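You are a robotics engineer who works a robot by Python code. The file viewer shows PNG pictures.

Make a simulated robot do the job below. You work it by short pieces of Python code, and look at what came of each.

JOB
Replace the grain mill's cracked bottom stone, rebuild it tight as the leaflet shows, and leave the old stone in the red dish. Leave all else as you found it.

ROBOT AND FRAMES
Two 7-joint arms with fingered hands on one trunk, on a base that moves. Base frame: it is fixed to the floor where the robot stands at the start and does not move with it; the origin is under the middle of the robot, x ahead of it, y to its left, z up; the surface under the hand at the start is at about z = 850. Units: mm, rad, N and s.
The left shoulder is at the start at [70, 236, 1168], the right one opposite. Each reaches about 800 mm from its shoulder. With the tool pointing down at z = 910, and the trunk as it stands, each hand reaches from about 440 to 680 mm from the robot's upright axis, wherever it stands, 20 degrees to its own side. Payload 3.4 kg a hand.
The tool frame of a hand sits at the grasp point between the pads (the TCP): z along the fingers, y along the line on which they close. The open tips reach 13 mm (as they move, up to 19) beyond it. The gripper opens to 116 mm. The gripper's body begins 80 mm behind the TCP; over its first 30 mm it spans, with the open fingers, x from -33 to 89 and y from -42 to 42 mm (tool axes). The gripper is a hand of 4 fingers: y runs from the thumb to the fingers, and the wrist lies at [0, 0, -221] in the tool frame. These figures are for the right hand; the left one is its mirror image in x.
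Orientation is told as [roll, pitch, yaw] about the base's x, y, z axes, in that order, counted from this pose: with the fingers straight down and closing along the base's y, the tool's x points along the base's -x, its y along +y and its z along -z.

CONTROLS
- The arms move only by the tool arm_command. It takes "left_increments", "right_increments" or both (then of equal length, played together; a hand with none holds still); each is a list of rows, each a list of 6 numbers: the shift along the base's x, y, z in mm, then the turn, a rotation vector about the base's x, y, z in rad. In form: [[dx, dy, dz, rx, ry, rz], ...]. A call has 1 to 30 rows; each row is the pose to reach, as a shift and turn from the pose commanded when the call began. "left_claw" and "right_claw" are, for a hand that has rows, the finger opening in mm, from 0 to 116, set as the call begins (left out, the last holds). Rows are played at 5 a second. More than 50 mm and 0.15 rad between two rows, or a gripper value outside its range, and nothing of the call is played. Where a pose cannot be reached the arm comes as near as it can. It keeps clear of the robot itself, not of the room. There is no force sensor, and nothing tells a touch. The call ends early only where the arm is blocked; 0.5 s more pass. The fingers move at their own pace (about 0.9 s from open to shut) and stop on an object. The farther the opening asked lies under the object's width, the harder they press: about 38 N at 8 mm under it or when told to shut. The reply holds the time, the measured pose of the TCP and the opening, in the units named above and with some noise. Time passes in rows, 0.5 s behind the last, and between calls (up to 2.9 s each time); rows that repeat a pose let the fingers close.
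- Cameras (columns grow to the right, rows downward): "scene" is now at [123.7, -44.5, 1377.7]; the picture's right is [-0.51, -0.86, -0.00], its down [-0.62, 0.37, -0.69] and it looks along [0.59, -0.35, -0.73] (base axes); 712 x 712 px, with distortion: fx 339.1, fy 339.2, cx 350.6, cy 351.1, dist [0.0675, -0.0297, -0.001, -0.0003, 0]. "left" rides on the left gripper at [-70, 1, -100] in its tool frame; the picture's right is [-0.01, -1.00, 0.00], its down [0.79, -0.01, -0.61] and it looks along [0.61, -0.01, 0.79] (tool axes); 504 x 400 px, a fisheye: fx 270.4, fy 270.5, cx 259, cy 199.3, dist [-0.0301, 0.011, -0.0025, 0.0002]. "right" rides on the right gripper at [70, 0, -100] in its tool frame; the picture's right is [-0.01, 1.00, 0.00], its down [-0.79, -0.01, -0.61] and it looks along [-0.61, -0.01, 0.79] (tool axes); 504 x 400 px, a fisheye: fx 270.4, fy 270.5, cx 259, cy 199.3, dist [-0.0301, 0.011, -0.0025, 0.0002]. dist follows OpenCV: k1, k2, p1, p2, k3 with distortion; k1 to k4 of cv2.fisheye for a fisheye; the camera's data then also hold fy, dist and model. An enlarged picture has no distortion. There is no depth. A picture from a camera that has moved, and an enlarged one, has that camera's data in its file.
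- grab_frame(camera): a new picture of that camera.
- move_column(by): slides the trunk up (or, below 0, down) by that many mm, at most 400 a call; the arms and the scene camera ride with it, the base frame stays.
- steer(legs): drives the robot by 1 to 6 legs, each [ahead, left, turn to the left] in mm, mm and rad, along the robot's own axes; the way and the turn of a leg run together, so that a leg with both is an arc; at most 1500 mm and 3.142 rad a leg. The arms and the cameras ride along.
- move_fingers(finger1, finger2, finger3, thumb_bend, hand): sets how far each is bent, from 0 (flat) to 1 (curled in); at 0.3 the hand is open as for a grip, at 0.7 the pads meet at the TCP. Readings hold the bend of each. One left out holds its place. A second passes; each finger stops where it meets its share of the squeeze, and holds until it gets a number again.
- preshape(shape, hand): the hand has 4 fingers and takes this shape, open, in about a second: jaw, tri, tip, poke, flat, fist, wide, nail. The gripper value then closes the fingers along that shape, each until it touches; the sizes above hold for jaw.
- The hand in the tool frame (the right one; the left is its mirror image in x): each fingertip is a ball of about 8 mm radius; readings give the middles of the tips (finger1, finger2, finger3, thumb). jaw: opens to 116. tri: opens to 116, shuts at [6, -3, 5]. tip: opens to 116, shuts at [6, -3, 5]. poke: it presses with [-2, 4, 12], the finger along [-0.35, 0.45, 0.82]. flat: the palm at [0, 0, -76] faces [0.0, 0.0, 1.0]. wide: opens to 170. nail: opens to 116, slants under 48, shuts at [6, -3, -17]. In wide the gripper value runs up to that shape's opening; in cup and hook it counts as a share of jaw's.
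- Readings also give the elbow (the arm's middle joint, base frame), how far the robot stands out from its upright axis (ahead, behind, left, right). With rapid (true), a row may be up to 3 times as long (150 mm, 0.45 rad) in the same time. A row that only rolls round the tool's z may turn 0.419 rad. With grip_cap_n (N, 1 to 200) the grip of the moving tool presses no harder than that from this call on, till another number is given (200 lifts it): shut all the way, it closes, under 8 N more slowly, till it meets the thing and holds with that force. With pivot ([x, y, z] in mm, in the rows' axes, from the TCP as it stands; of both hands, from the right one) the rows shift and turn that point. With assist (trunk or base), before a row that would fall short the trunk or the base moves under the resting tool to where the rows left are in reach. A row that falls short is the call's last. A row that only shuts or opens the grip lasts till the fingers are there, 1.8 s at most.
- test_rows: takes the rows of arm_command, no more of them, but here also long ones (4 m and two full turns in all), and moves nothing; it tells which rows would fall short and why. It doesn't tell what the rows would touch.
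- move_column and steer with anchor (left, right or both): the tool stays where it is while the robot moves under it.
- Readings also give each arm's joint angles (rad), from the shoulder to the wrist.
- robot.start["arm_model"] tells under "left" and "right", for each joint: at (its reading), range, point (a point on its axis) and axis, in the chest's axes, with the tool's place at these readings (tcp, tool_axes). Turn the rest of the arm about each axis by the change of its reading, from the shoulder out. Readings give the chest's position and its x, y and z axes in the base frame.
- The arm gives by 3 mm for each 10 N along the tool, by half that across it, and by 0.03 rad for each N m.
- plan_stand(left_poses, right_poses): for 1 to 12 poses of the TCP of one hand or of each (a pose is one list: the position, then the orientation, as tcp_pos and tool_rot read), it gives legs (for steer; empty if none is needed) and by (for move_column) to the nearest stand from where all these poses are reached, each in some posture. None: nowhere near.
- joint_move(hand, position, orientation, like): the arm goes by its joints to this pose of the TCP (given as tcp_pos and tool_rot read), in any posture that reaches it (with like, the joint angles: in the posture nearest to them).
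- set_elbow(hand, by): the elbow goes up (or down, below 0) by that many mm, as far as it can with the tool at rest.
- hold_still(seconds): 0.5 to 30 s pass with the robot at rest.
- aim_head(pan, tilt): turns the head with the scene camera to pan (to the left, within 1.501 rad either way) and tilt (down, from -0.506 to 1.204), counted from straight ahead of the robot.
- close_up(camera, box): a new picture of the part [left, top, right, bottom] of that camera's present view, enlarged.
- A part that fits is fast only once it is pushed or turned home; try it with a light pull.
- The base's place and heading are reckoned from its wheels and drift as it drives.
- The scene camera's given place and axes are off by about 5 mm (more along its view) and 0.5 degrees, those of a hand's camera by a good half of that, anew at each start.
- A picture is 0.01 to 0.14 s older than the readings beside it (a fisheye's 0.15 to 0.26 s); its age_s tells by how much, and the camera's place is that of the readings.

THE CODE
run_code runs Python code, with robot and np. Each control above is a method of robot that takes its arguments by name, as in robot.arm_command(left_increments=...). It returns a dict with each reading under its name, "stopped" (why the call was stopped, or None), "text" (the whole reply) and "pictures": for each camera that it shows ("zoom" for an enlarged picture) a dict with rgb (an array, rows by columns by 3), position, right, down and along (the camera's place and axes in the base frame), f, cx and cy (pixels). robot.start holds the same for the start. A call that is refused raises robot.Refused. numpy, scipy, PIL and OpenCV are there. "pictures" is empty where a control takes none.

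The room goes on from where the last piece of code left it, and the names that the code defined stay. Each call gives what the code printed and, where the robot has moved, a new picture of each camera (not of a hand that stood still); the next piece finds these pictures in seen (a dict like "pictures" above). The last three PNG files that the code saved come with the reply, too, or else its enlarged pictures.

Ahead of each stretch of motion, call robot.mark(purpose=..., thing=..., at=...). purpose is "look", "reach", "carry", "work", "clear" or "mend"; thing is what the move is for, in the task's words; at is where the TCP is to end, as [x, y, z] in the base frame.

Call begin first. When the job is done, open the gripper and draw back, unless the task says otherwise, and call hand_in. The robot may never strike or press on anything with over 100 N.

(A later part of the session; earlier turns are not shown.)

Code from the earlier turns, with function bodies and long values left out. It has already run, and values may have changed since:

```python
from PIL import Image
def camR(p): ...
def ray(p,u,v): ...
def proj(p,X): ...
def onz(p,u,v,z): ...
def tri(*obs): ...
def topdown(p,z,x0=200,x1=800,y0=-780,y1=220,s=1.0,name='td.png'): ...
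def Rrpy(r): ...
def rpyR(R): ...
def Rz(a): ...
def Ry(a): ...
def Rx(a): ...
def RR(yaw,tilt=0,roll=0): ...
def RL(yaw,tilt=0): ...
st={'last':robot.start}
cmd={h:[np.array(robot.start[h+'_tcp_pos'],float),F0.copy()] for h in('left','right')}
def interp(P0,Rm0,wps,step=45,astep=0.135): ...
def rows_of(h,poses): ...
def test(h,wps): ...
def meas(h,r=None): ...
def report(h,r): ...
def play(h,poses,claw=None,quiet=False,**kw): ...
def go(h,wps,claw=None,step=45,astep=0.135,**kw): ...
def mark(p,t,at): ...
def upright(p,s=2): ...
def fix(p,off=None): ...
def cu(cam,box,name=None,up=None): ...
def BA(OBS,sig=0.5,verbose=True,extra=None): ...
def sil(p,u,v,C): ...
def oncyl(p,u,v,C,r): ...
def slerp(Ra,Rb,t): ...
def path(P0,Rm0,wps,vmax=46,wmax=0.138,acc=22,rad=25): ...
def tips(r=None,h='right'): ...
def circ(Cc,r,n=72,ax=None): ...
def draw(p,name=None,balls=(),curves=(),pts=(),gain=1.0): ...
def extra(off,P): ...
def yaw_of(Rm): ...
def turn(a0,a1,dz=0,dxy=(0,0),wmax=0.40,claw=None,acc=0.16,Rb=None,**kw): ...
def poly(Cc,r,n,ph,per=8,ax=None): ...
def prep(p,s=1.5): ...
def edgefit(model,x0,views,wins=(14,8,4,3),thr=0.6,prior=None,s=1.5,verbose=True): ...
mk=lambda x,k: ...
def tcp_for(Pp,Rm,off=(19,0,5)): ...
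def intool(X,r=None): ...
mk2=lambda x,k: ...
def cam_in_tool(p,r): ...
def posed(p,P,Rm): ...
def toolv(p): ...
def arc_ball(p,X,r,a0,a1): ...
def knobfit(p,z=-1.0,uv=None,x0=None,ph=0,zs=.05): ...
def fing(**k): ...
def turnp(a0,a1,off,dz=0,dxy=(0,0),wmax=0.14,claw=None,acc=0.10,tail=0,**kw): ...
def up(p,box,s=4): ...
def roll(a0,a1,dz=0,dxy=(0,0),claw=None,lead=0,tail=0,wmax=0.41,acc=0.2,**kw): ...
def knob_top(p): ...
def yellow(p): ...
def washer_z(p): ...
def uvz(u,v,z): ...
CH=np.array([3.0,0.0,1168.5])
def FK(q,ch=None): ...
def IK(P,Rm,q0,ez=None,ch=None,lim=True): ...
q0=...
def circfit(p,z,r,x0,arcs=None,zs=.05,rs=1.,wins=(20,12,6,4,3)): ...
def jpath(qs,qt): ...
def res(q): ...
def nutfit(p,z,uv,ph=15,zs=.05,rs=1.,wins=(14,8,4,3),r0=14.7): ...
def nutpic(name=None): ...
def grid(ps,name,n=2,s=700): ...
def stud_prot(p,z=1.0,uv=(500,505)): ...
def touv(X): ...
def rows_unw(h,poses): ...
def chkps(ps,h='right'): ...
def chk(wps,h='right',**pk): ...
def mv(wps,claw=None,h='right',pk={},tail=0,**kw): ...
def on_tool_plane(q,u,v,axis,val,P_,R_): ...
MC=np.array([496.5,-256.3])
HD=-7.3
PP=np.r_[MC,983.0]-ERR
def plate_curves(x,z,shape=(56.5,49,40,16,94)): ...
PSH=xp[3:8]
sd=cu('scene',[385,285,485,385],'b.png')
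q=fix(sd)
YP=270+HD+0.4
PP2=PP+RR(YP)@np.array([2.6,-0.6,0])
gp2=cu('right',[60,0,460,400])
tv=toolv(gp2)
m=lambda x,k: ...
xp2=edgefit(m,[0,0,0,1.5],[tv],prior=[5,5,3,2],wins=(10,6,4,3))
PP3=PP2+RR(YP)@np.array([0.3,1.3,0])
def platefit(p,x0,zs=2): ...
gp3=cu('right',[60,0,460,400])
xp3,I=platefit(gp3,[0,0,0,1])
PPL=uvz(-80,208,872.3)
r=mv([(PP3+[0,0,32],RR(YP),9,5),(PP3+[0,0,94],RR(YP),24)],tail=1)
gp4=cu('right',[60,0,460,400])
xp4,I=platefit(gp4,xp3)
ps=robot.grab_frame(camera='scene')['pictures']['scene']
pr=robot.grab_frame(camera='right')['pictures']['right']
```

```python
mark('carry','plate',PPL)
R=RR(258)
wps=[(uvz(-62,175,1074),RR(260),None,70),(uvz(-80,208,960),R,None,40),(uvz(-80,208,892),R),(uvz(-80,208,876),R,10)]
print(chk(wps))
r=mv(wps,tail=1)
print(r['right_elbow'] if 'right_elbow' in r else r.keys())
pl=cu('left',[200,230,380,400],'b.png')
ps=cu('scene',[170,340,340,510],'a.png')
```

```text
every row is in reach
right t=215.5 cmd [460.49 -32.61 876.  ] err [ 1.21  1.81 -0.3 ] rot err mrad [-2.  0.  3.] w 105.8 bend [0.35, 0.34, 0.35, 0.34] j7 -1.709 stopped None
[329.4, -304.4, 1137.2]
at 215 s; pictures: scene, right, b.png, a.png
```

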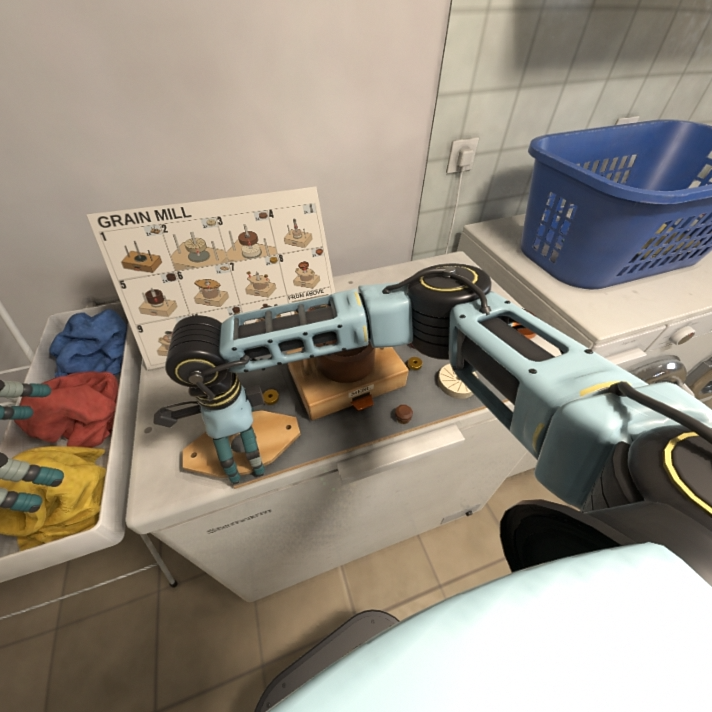

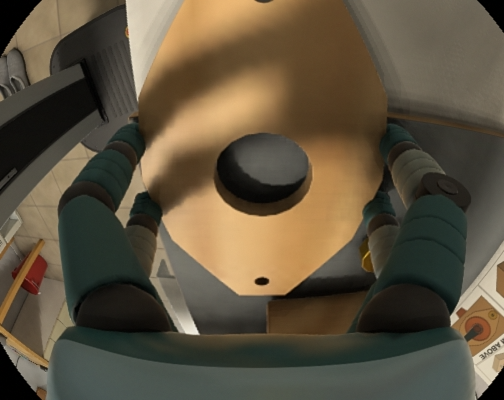

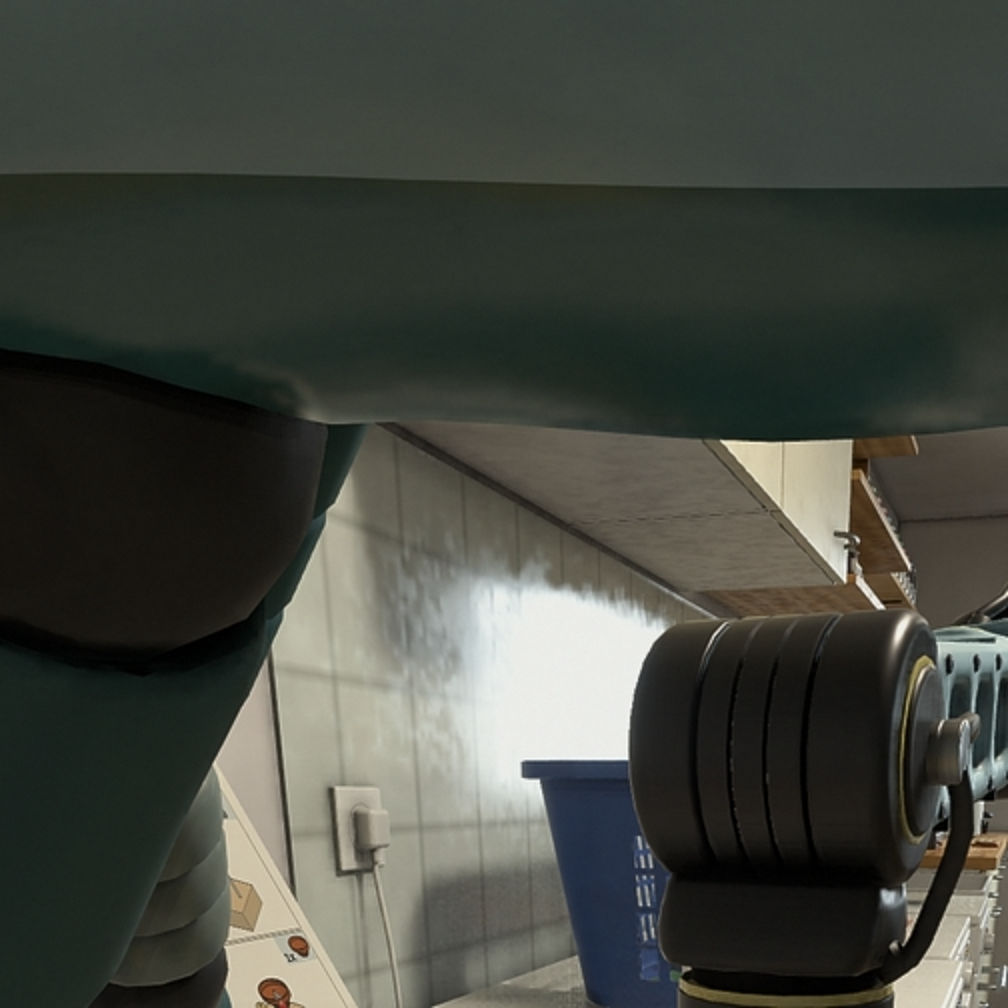

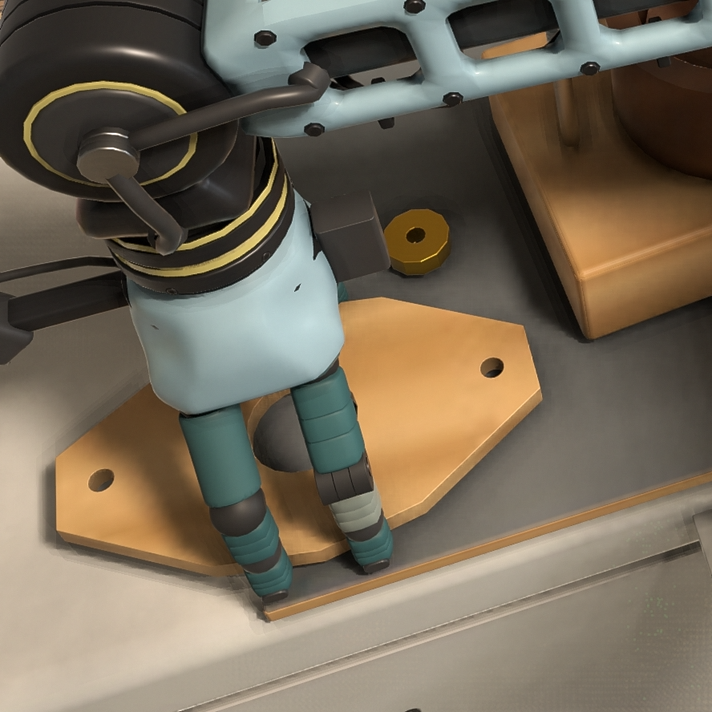

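```python
R=RR(258)
PPL=uvz(-79,202,872.2)
mark('carry','plate',PPL)
r=mv([(PPL+[0,0,2.5],R,10,2),(PPL,R,4)],tail=0)
PLATE_DOWN=(PPL.copy(),258)
p0=cu('right',[59,0,459,400])
mark('clear','plate',PPL+[0,0,45])
ps=[(PPL,R)]*2+path(PPL,R,[(PPL+[0,0,45],R)])
r=play('right',ps+[ps[-1]],claw=116)
p1=cu('right',[59,0,459,400])
ps=cu('scene',[170,340,340,510])
grid([p0,p1,ps],'a.png')
```

```text
right t=216.1 cmd [460.22 -38.69 872.2 ] err [0.38 0.59 0.6 ] rot err mrad [-2.  0.  3.] w 105.8 bend [0.35, 0.34, 0.35, 0.34] j7 -1.716 stopped None
right t=218.2 cmd [460.22 -38.69 917.2 ] err [0.18 0.29 0.7 ] rot err mrad [-2. -1.  3.] w 116.1 bend [0.3, 0.3, 0.3, 0.28] j7 -1.7 stopped None
at 218 s; pictures: scene, right, a.png
```

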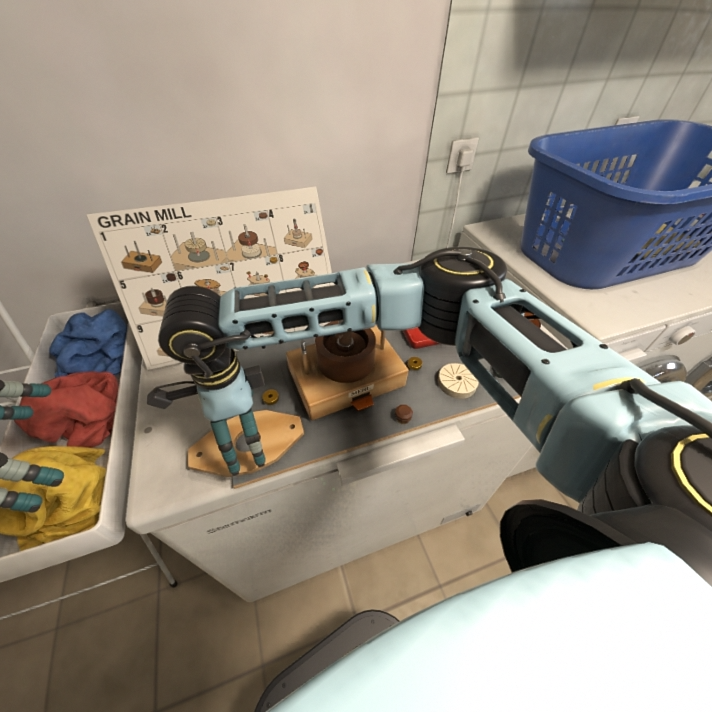

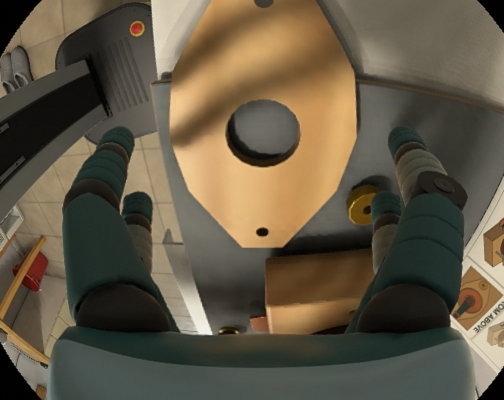

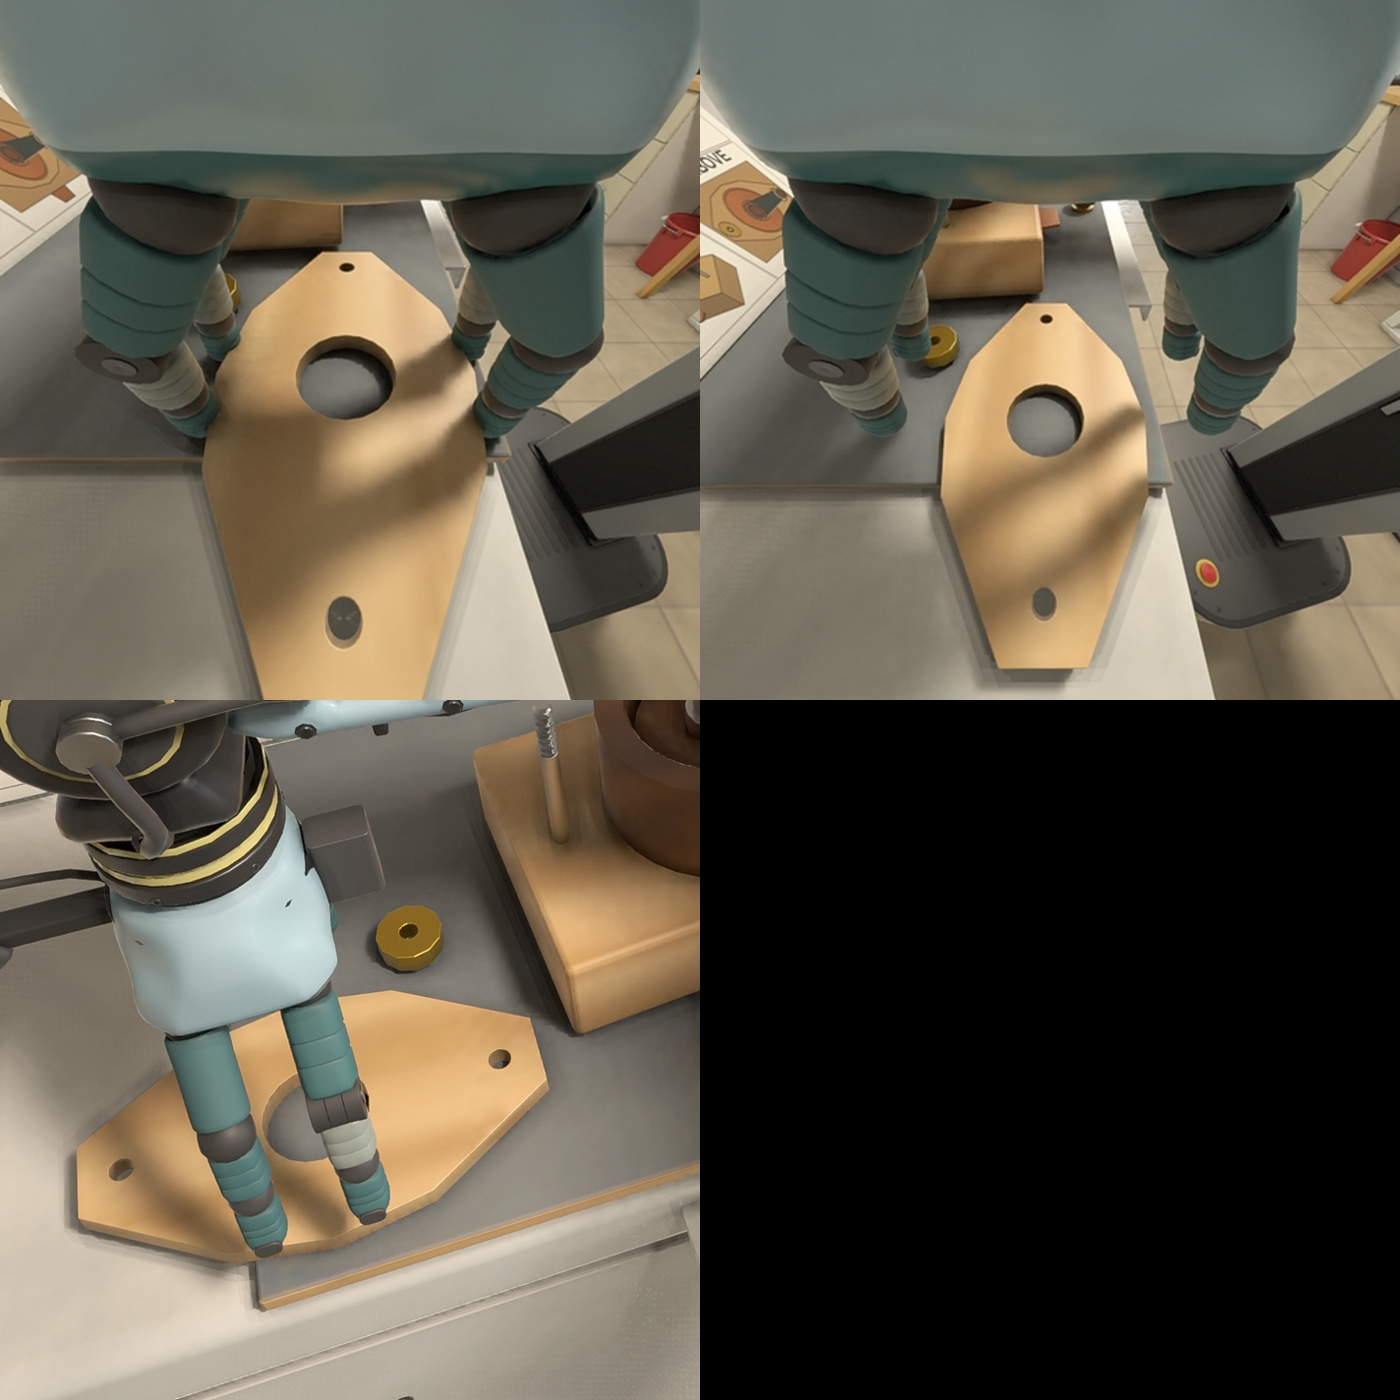

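```python
print(MC)
MCx=np.array([496.5,-256.3])
Rc=RR(83,30)
def cp(xy,z,R,off=(0,0,5)): return tcp_for([xy[0],xy[1],z],R,off)
cxy=MCx+[0.8,-0.8]
w1=[((462,-55,1010),RR(225,5),None,60),((485,-170,1090),RR(150,18),None,60),(cp(cxy,1088,RR(95,28)),RR(95,28),None,30),(cp(cxy,1040,Rc),Rc),(cp(cxy,1000,Rc),Rc,25)]
print(chk(w1), len(path(cmd['right'][0],cmd['right'][1],w1)))
def test_long(poses,h='right'):
    t=robot.test_rows(**{h+'_increments':rows_of(h,poses)}); return t['text']
Rp=RR(-7,30); CPL=uvz(75,192,859+38.5)
print(test_long([(np.array(w[0],float),w[1]) for w in w1]+[(cp(cxy,955,Rc),Rc),(cp(cxy,1106,Rc),Rc),(cp(CPL,1100,Rp),Rp),(cp(CPL,CPL[2],Rp),Rp)]))
```

```text
[ 496.5 -256.3]
every row is in reach 26
right hand would fall short: row 8, 9 (row 8: joint 7 at its end (1 is at the shoulder); short by 27.0 mm and 0.593 rad; another posture of the arm reaches the last pose; with assist the robot looks for a place from which the rows are in reach)
right fingertips at the last pose, as now bent (base frame): [[600.0, -13.0, 888.0], [633.0, -17.0, 907.0], [617.0, -148.0, 907.0], [584.0, -144.0, 888.0]]
at 218 s; pictures: scene
```

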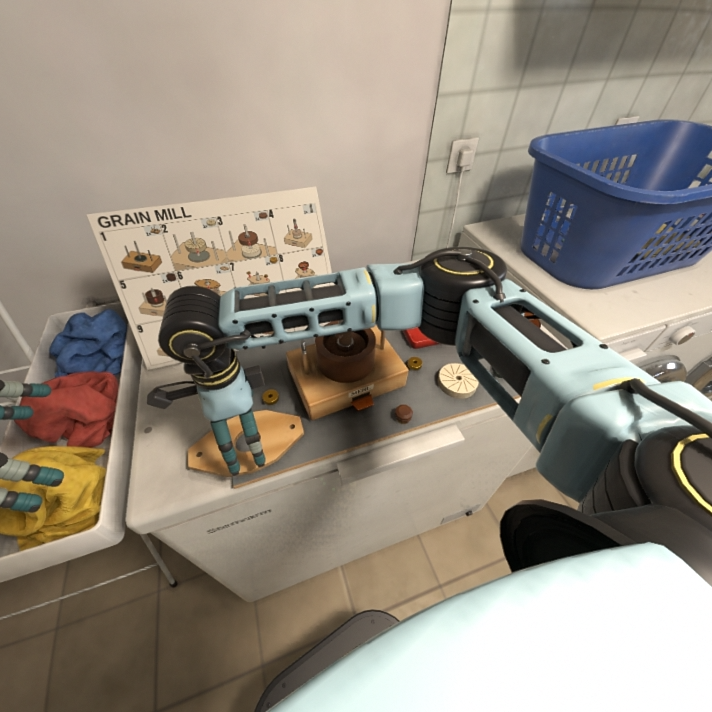

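```python
base=[(np.array(w[0],float),w[1]) for w in w1]+[(cp(cxy,955,Rc),Rc),(cp(cxy,1106,Rc),Rc)]
for y in [10,20,30,40,60]:
    Rp=RR(y,30)
    print('case',y,test_long(base+[(cp(CPL,1100,Rp),Rp),(cp(CPL,CPL[2],Rp),Rp)]).split('\n')[0][:150])
b2=[(np.array(w[0],float),w[1]) for w in w1[:3]]
for y in [-7,5,15,30]:
    Rs=RR(y,43)
    print('stone at mill',y,test_long(b2+[(cp(cxy,1090,Rs,(19,0,5)),Rs),(cp(cxy,931,Rs,(19,0,5)),Rs),(cp(cxy,1080,Rs,(19,0,5)),Rs)]).split('\n')[0][:150])
for y in [-7,15,30,45,60]:
    Rs=RR(y,43)
    print('stone on plate',y,test_long(b2+[(cp(cxy,1090,Rs,(19,0,5)),Rs),(cp(PPL,1080,Rs,(19,0,5)),Rs),(cp(PPL,878,Rs,(19,0,5)),Rs)]).split('\n')[0][:150])
print([ (j['range']) for j in robot.start['arm_model']['right']['joints']] if 'joints' in robot.start['arm_model']['right'] else robot.start['arm_model']['right'])
```

```text
case 10 right hand would fall short: row 8, 9 (row 8: joint 7 at its end (1 is at the shoulder); short by 39.0 mm and 0.908 rad; another posture of the arm re
case 20 right hand would fall short: row 8, 9 (row 8: joint 7 at its end (1 is at the shoulder); short by 45.0 mm and 1.1 rad; another posture of the arm reac
case 30 right hand would fall short: row 8, 9 (row 8: joint 7 at its end (1 is at the shoulder); short by 50.0 mm and 1.292 rad; another posture of the arm re
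case 40 right hand would fall short: row 8, 9 (row 8: joint 7 at its end (1 is at the shoulder); short by 55.0 mm and 1.466 rad; another posture of the arm re
case 60 right hand would fall short: row 8, 9 (row 8: joint 7 at its end (1 is at the shoulder); short by 65.0 mm and 1.833 rad; another posture of the arm re
stone at mill -7 right hand would fall short: row 4, 5, 6 (row 4: joint 3, 7 at its end (1 is at the shoulder); short by 3.0 mm and 0.314 rad; another posture of the a
stone at mill 5 right hand would fall short: row 4, 5, 6 (row 4: joint 3, 7 at its end (1 is at the shoulder); short by 3.0 mm and 0.593 rad; another posture of the a
stone at mill 15 right hand would fall short: row 4, 5, 6 (row 4: joint 3, 7 at its end (1 is at the shoulder); short by 3.0 mm and 0.785 rad; another posture of the a
stone at mill 30 right hand would fall short: row 4, 5, 6 (row 4: joint 7 at its end (1 is at the shoulder); short by 4.0 mm and 1.117 rad; another posture of the arm 
stone on plate -7 right hand would fall short: row 4, 5 (row 4: joint 3, 7 at its end (1 is at the shoulder); short by 3.0 mm and 0.314 rad; another posture of the arm 
stone on plate 15 right hand would fall short: row 4, 5 (row 4: joint 3, 7 at its end (1 is at the shoulder); short by 3.0 mm and 0.785 rad; another posture of the arm 
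stone on plate 30 right hand would fall short: row 4, 5, 6 (row 4: joint 7 at its end (1 is at the shoulder); short by 4.0 mm and 1.117 rad; another posture of the arm 
stone on plate 45 right hand would fall short: row 4, 5, 6 (row 4: joint 7 at its end (1 is at the shoulder); short by 5.0 mm and 1.414 rad; another posture of the arm 
stone on plate 60 right hand would fall short: row 4, 5, 6 (row 4: joint 7 at its end (1 is at the shoulder); short by 6.0 mm and 1.728 rad; another posture of the arm 
{'at': [0.3625, 1.97309, -0.16406, 2.20435, -1.139, 1.52245, 2.08741], 'range': [[-1.15192, 2.96706], [-0.40143, 2.56563], [-2.56563, 2.56563], [0.03491, 2.51327], [-2.86234, 2.86234], [-2.00713, 2.00713], [-3.00197, 3.00197]], 'point': [[67.5, -167.4, 0.5], [67.5, -234.3, 0.6], [56.0, -309.7, 30.7], [57.2, -487.6, 107.1], [154.9, -462.1, 114.6], [334.2, -360.3, 105.0], [334.4, -360.4, 50.0]], 'axis': [[0.0, -1.0, 0.0015], [-0.9342, -0.0005, -0.3567], [-0.1397, -0.9196, 0.3672], [-0.1712, 0.3877, 0.9057], [0.8687, 0.4931, -0.0469], [-0.4938, 0.8696, -0.0035], [0.003, -0.0023, -1.0]], 'slides': [False, False, False, False, False, False, False], 'tcp': [334.9, -360.8, -116.5], 'tool_axes': [[-1.0, 0.0002, -0.003], [0.0002, 1.0, -0.0023], [0.003, -0.0023, -1.0]]}
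at 218 s; pictures: scene
```

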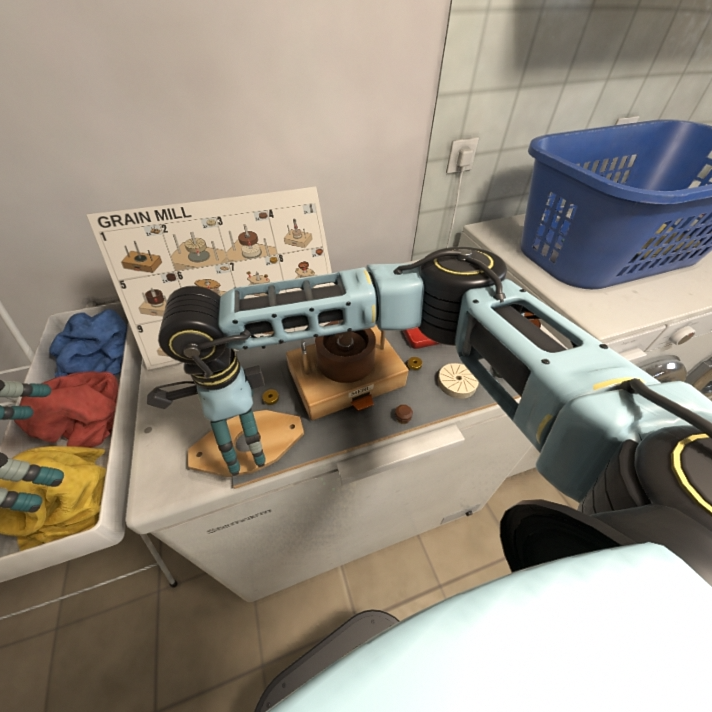

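```python
r=st['last']; print([k for k in r if k.startswith('right') or 'chest' in k]); 
q0=np.array(r['right_joints']); ch=np.array(r['chest_pos']) if 'chest_pos' in r else None
print(q0,ch,CH)
def simq(wps,q=None,P0=None,R0=None,ez=1150,every=False):
    q=np.array(st['last']['right_joints']) if q is None else q
    P0=cmd['right'][0] if P0 is None else P0; R0=cmd['right'][1] if R0 is None else R0
    for w in wps:
        for P,R in path(P0,R0,[(w[0],w[1])])[1::2]+[(w[0],w[1])]:
            q,e,el=IK(np.array(P,float),R,q,ez=max(ez,(P-R[:,2]*221)[2]+0),ch=ch)
        print(np.round(w[0]),'q',q.round(2),'err',round(e,1),'elbow',el.round())
        P0,R0=np.array(w[0],float),w[1]
    return q
Rp=RR(5,30); Rs=RR(-7,43); Rs2=RR(15,43)
q=simq(base+[(cp(CPL,1100,Rp),Rp),(cp(CPL,CPL[2],Rp),Rp),(cp(cxy,1090,Rs,(19,0,5)),Rs),(cp(cxy,931,Rs,(19,0,5)),Rs),(cp(PPL,878,Rs2,(19,0,5)),Rs2)])
```

```text
['right_tcp_pos', 'right_tool_rot', 'right_gripper_width', 'right_shape', 'right_bend', 'right_fingertips', 'right_joint angles', 'right_elbow', "right joints allow a turn about the tool's z of", 'chest position', 'chest axes']
Traceback (most recent call last):
  File "code89", line 2, in <module>
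    q0=np.array(r['right_joints']); ch=np.array(r['chest_pos']) if 'chest_pos' in r else None
                ~^^^^^^^^^^^^^^^^
KeyError: 'right_joints'
at 218 s; pictures: none, as the robot has not moved
```

```python
r=st['last']
q0=np.array(r['right_joint angles']); ch=np.array(r['chest position'])
print(q0,ch,CH, r["right joints allow a turn about the tool's z of"])
def simq(wps,q=None,P0=None,R0=None,ez=1150):
    q=np.array(st['last']['right_joint angles']) if q is None else q
    P0=cmd['right'][0] if P0 is None else P0; R0=cmd['right'][1] if R0 is None else R0
    ch=np.array(st['last']['chest position'])
    for w in wps:
        for P,R in path(P0,R0,[(w[0],w[1])])[1::2]+[(w[0],w[1])]:
            q,e,el=IK(np.array(P,float),R,q,ez=ez,ch=ch)
        print(np.round(w[0]),'q',q.round(2),'err',round(e,1),'elbow',el.round())
        P0,R0=np.array(w[0],float),w[1]
    return q
Rp=RR(5,30); Rs=RR(-7,43); Rs2=RR(15,43)
q=simq(base+[(cp(CPL,1100,Rp),Rp),(cp(CPL,CPL[2],Rp),Rp),(cp(cxy,1090,Rs,(19,0,5)),Rs),(cp(cxy,931,Rs,(19,0,5)),Rs),(cp(PPL,878,Rs2,(19,0,5)),Rs2)])
```

```text
[ 1.42  0.4  -1.55  1.64 -1.72  1.54 -1.7 ] [   4.1    1.3 1194.5] [   3.     0.  1168.5] [4.712, -1.222]
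[ 462.  -55. 1010.] q [ 1.36  0.34 -1.21  1.57 -1.74  1.94 -1.18] err 0.0 elbow [ 335. -299. 1150.]
[ 485. -170. 1090.] q [ 1.51  0.63 -1.15  1.38 -1.37  2.01 -0.19] err 5.0 elbow [ 309. -372. 1192.]
[ 498. -259. 1092.] q [ 1.2   0.93 -0.73  1.49 -1.38  1.87  0.5 ] err 0.0 elbow [ 246. -441. 1150.]
[ 497. -260. 1044.] q [ 1.12  1.1  -0.86  1.64 -1.32  1.58  0.63] err 0.0 elbow [ 208. -468. 1150.]
[ 497. -260. 1004.] q [ 1.11  1.14 -0.99  1.65 -1.3   1.45  0.57] err 0.0 elbow [ 200. -472. 1150.]
[ 497. -260.  959.] q [ 1.13  1.16 -1.16  1.64 -1.28  1.32  0.51] err 0.0 elbow [ 197. -474. 1150.]
[ 497. -260. 1110.] q [ 1.16  0.99 -0.66  1.58 -1.37  1.8   0.72] err 0.0 elbow [ 232. -452. 1150.]
[ 606.  -81. 1104.] q [ 1.33  0.34 -0.93  1.52 -2.28  1.75  2.35] err 0.0 elbow [ 334. -303. 1150.]
[606. -81. 902.] q [ 1.4   0.48 -1.66  1.52 -2.18  1.13  2.68] err 0.0 elbow [ 323. -335. 1150.]
[ 508. -258. 1107.] q [ 1.08  1.13 -0.77  2.27 -2.19  1.62  2.61] err 0.0 elbow [ 200. -472. 1150.]
[ 508. -258.  948.] q [ 1.12  1.24 -1.41  2.26 -2.57  1.2   2.9 ] err 0.0 elbow [ 178. -483. 1150.]
[470. -36. 895.] q [ 1.23  0.65 -1.71  2.14 -2.73  1.27  3.  ] err 5.6 elbow [ 292. -375. 1113.]
at 218 s; pictures: none, as the robot has not moved
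```

```python
w1=[((462,-55,1010),RR(225,0),None,60),((485,-170,1083),RR(150,5),None,60),(cp(cxy,1090,RR(97,26)),RR(97,26),None,30),(cp(cxy,1040,Rc),Rc),(cp(cxy,995,Rc),Rc,25)]
mark('reach','case ring',cp(cxy,955,Rc))
r=mv(w1,tail=1)
pr=cu('right',[59,0,459,400]); pl=cu('left',[190,125,330,265]); ps=cu('scene',[280,260,420,400])
C3=lambda z:np.array([MCx[0],MCx[1],z])
cv=[circ(C3(972.5),54.5,60),circ(C3(916.5),54.5,60)]
grid([draw(p,curves=cv,gain=1.4) for p in (pr,pl,ps)],'a.png')
```

```text
right t=224.6 cmd [ 497.   -259.58  999.33] err [1.1  0.28 0.97] rot err mrad [5. 4. 5.] w 116.1 bend [0.3, 0.3, 0.3, 0.28] j7 0.548 stopped None
at 225 s; pictures: scene, right, a.png
```

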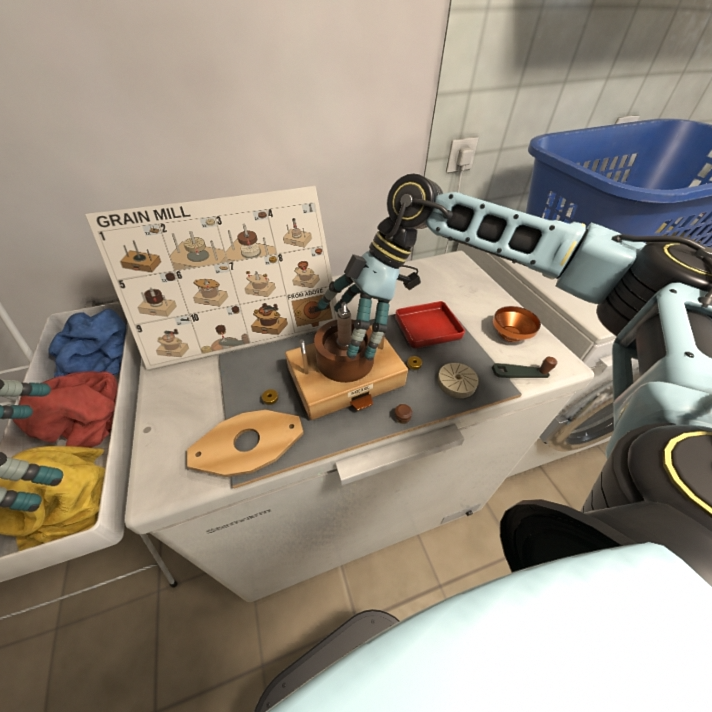

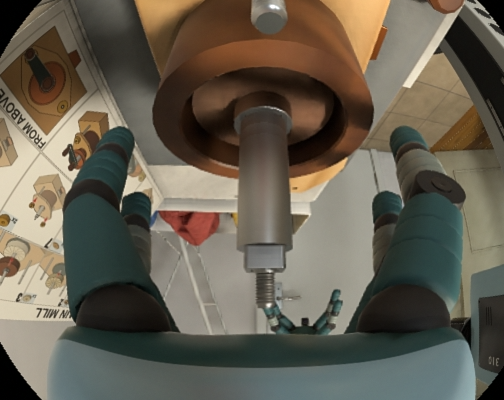

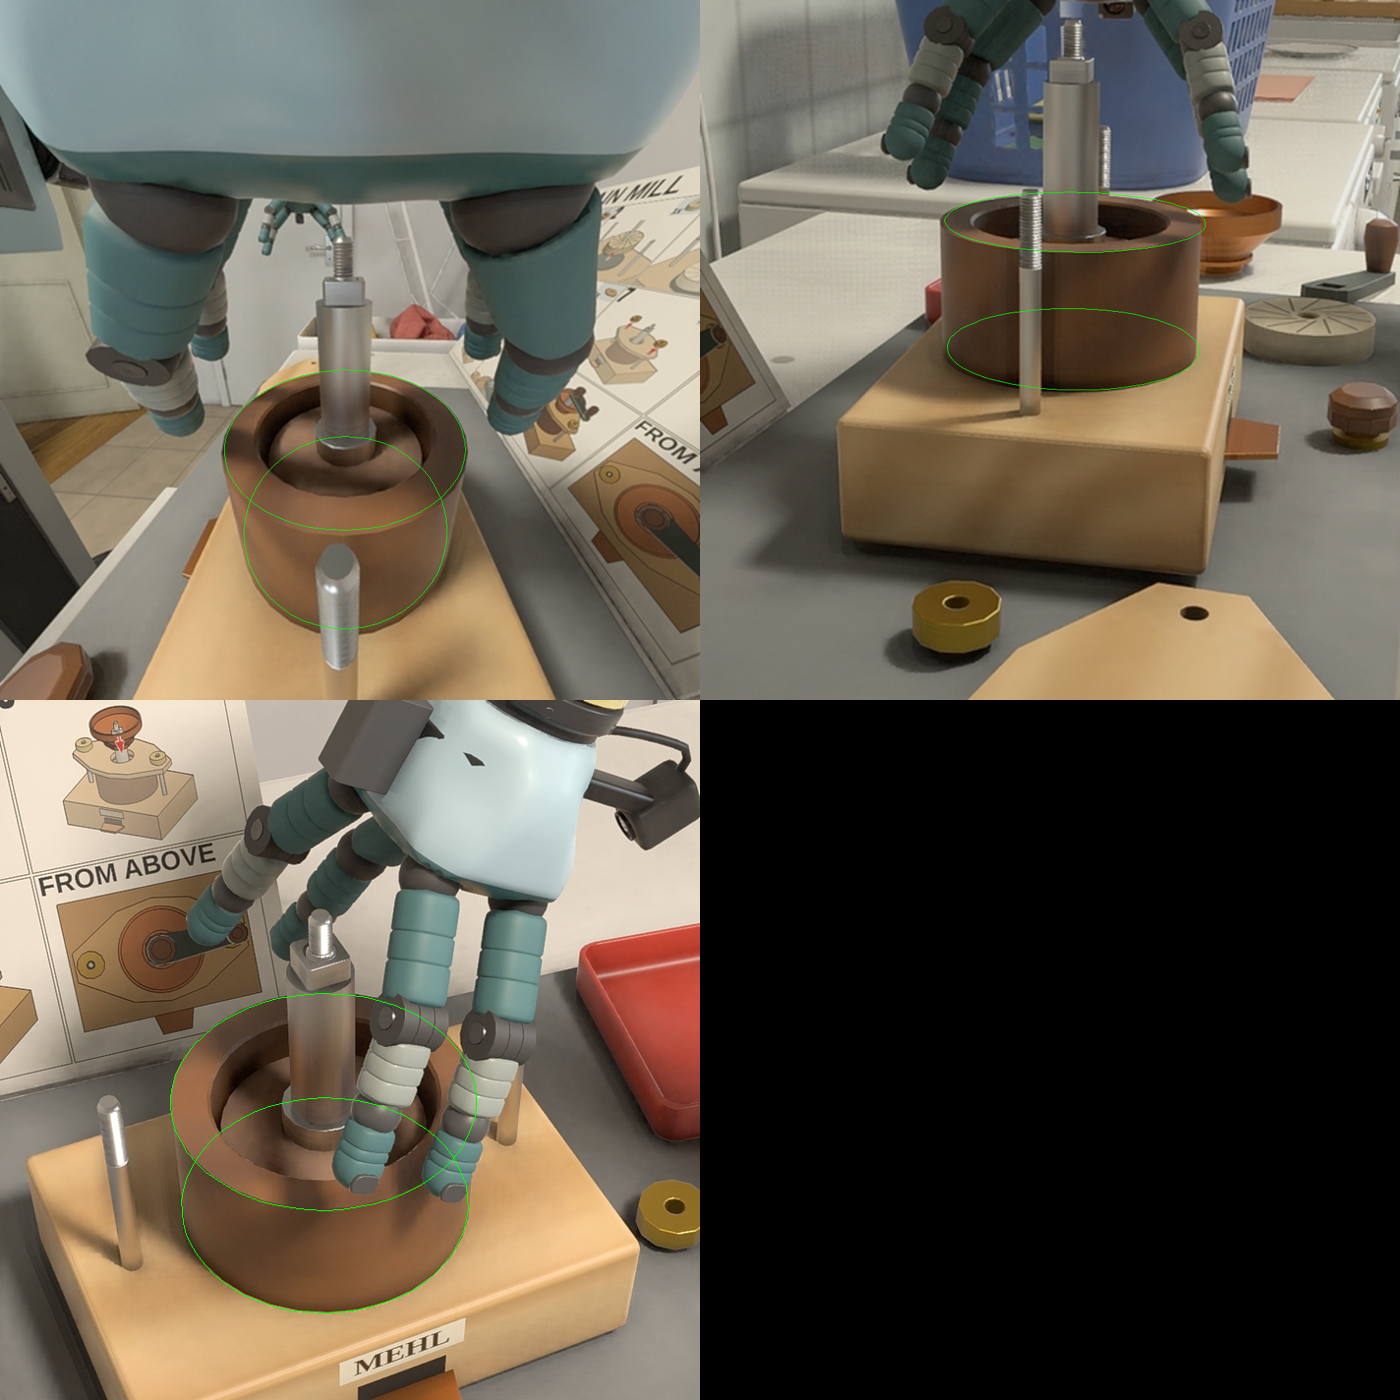

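```python
p=cu('right',[140,0,390,250],'a.png')
def m(x,k): return [circ([x[0],x[1],x[2]],x[3],72)]
x=edgefit(m,[496.5,-256.3,972.5,54.5],[p],prior=[5,5,.3,1],wins=(14,8,4,3)); xo=x
xi=edgefit(m,[x[0],x[1],972.5,41.5],[p],prior=[2,2,.3,3],wins=(14,8,4,3))
print(meas('right'))
p2=cu('right',[205,80,325,200],'b.png')
p3=cu('right',[205,200,325,320],'c.png')
draw(p,'a.png',curves=m(xo,0)+m(xi,0),gain=1.5)
```

```text
fit [ 496.2  -256.95  972.52   55.16] n [68] inl 0.86
fit [ 496.01 -258.51  972.47   40.52] n [73] inl 0.78
(array([ 498.1, -259.3, 1000.3]), array([[-0.1 , -0.99,  0.06],
       [-0.86,  0.12,  0.5 ],
       [-0.5 ,  0.  , -0.86]]))
at 225 s; pictures: b.png, c.png, a.png
```

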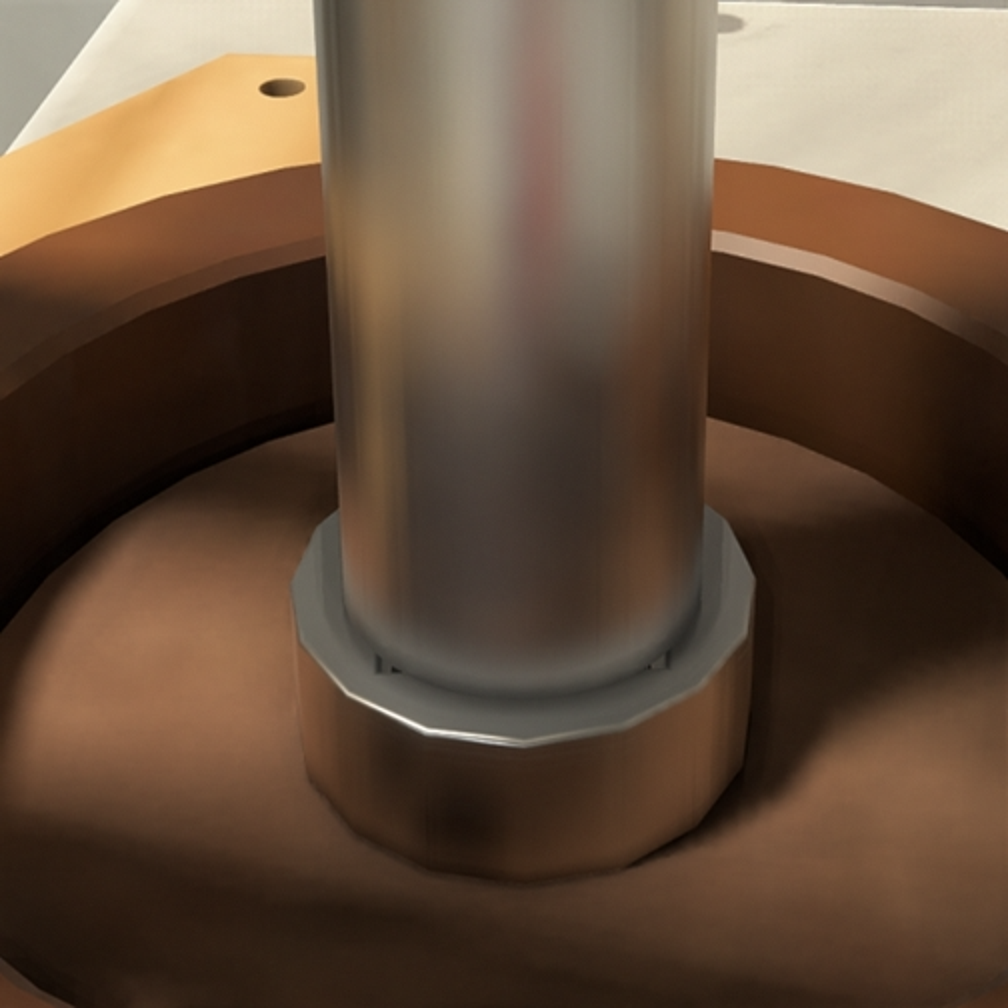

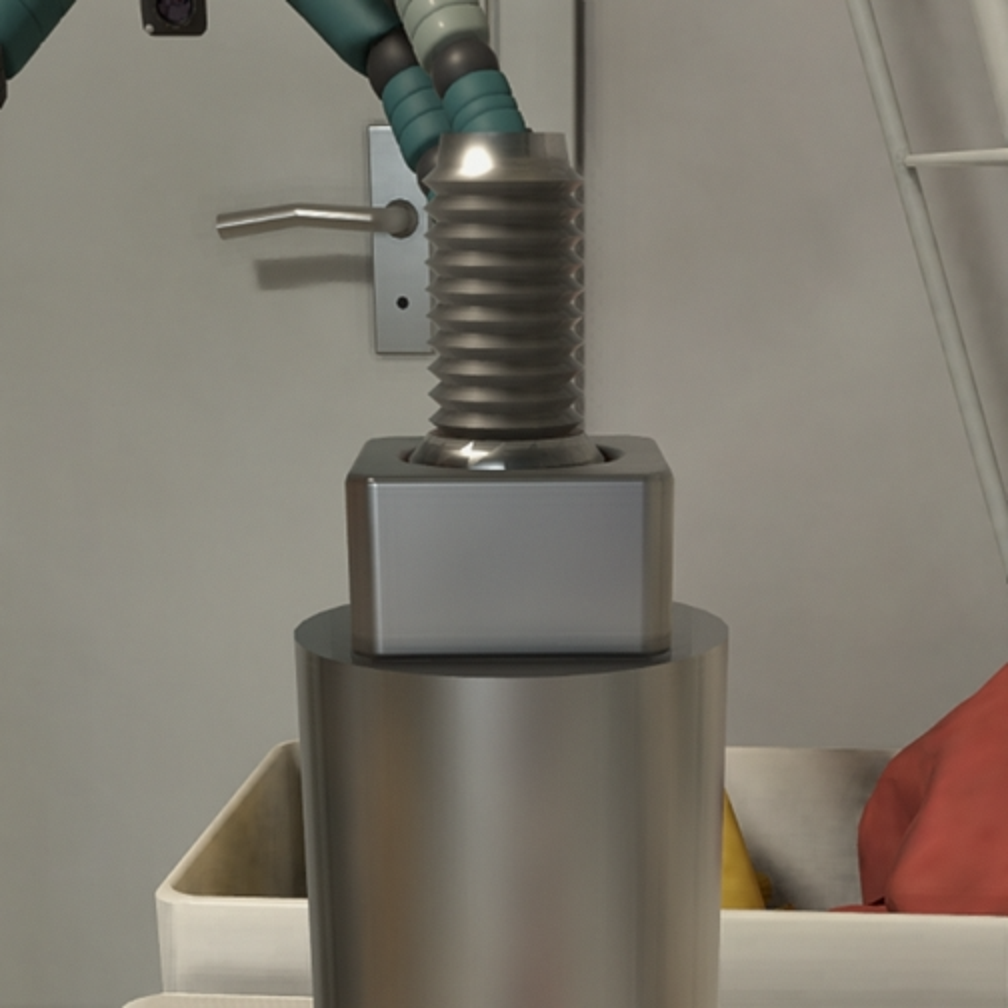

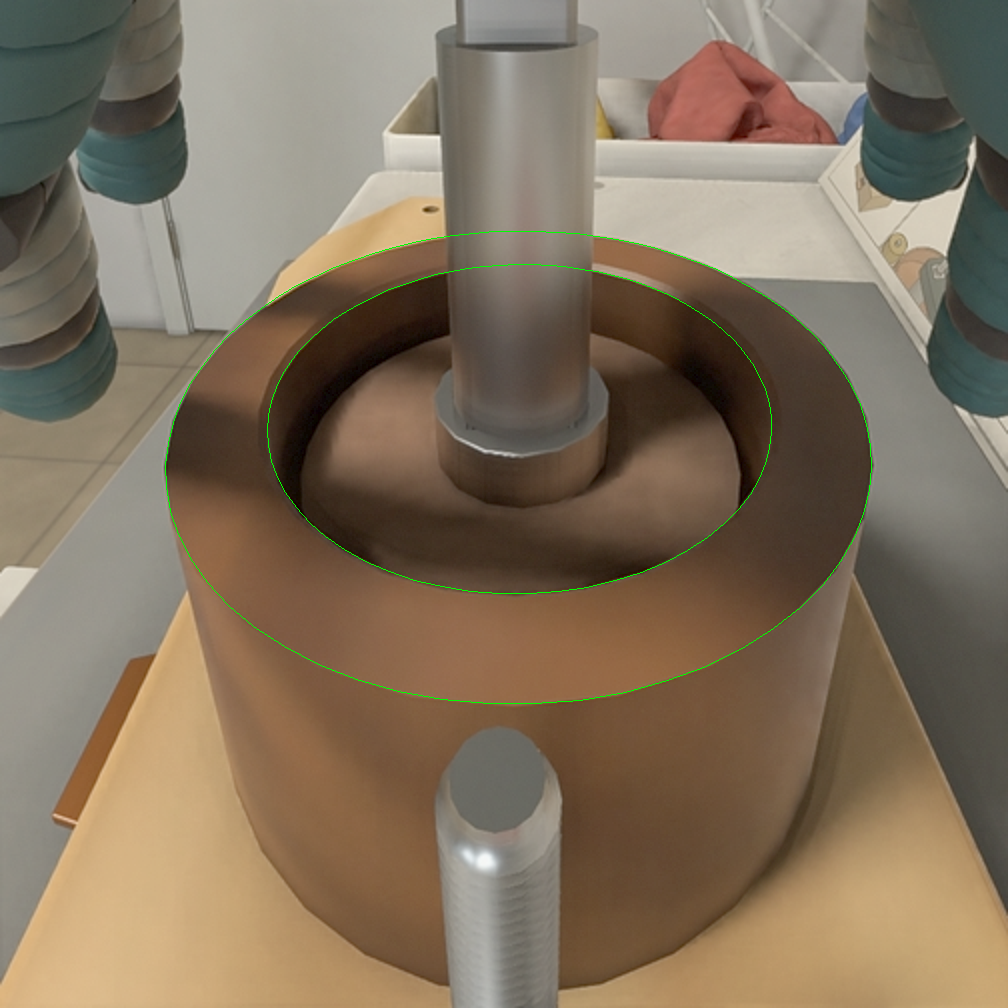

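```python
C=np.array([496.4,-257.0])
for nm,pp,pts in [('collar',p2,[(291,600),(757,590),(303,770),(745,770),(338,450),(706,450)]),('top',p3,[(294,640),(728,630),(441,133),(564,133),(410,460),(600,460),(428,290),(583,290)])]:
    print(nm,[sil(pp,u,v,C) for u,v in pts])
print('collar top',oncyl(p2,525,743,C,14.5),'bottom',oncyl(p2,525,885,C,14.5))
print('sock corners',[ (onz(fix(p2),u,v,966)[:2]-C).round(1) for u,v in [(376,674),(670,667)]])
print('sq top',[ (onz(fix(p3),u,v,1038.5)[:2]-C).round(1) for u,v in [(348,479),(672,476),(368,438),(655,437)]])
print('stone edge',[ np.linalg.norm(onz(fix(p),u,v,957)[:2]-C).round(1) for u,v in [(303,480),(738,470),(380,360),(670,365)]])
P,Rm=meas('right'); print('grip centre now',P+Rm@[0,0,5])
PIC_SLEEVE=(p,p2,p3)
```

```text
collar [(-15.1, 969.1), (14.7, 969.4), (-15.0, 955.3), (14.5, 954.7), (-11.7, 979.7), (11.2, 979.4)]
top [(-12.0, 1030.6), (10.9, 1031.1), (-3.8, 1055.1), (2.2, 1055.1), (-5.7, 1039.7), (4.1, 1039.7), (-4.6, 1047.9), (3.2, 1047.9)]
collar top [ 494.62 -271.39  968.58] bottom [ 494.56 -271.38  957.77]
sock corners [array([-10. ,  -4.4]), array([ 8.3, -6.1])]
sq top [array([-8.8,  2.5]), array([8.2, 1.5]), array([-7. , 19.9]), array([10.2, 18.3])]
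stone edge [np.float64(37.6), np.float64(37.3), np.float64(39.8), np.float64(38.8)]
grip centre now [ 498.38 -256.8   995.98]
at 225 s; pictures: none, as the robot has not moved
```

```python
cxy=np.array([497.3-2.1,-257.1])
G=cp(cxy,954,Rc)
mark('reach','case ring',G)
r=mv([(G+[0,0,25],Rc,25,10),(G,Rc,16)],tail=1)
pl=cu('left',[190,125,330,265]); ps=cu('scene',[280,260,420,400]); pr=cu('right',[59,0,459,400])
grid([pr,pl,ps],'a.png')
P,Rm=meas('right'); print('grip centre now',P+Rm@[0,0,5])
```

```text
right t=225.7 cmd [ 494.9  -259.58  958.33] err [ 2.5  -1.22  1.67] rot err mrad [5. 2. 4.] w 116.1 bend [0.3, 0.3, 0.3, 0.28] j7 0.494 stopped None
grip centre now [ 497.69 -258.3   955.68]
at 226 s; pictures: scene, right, a.png
```

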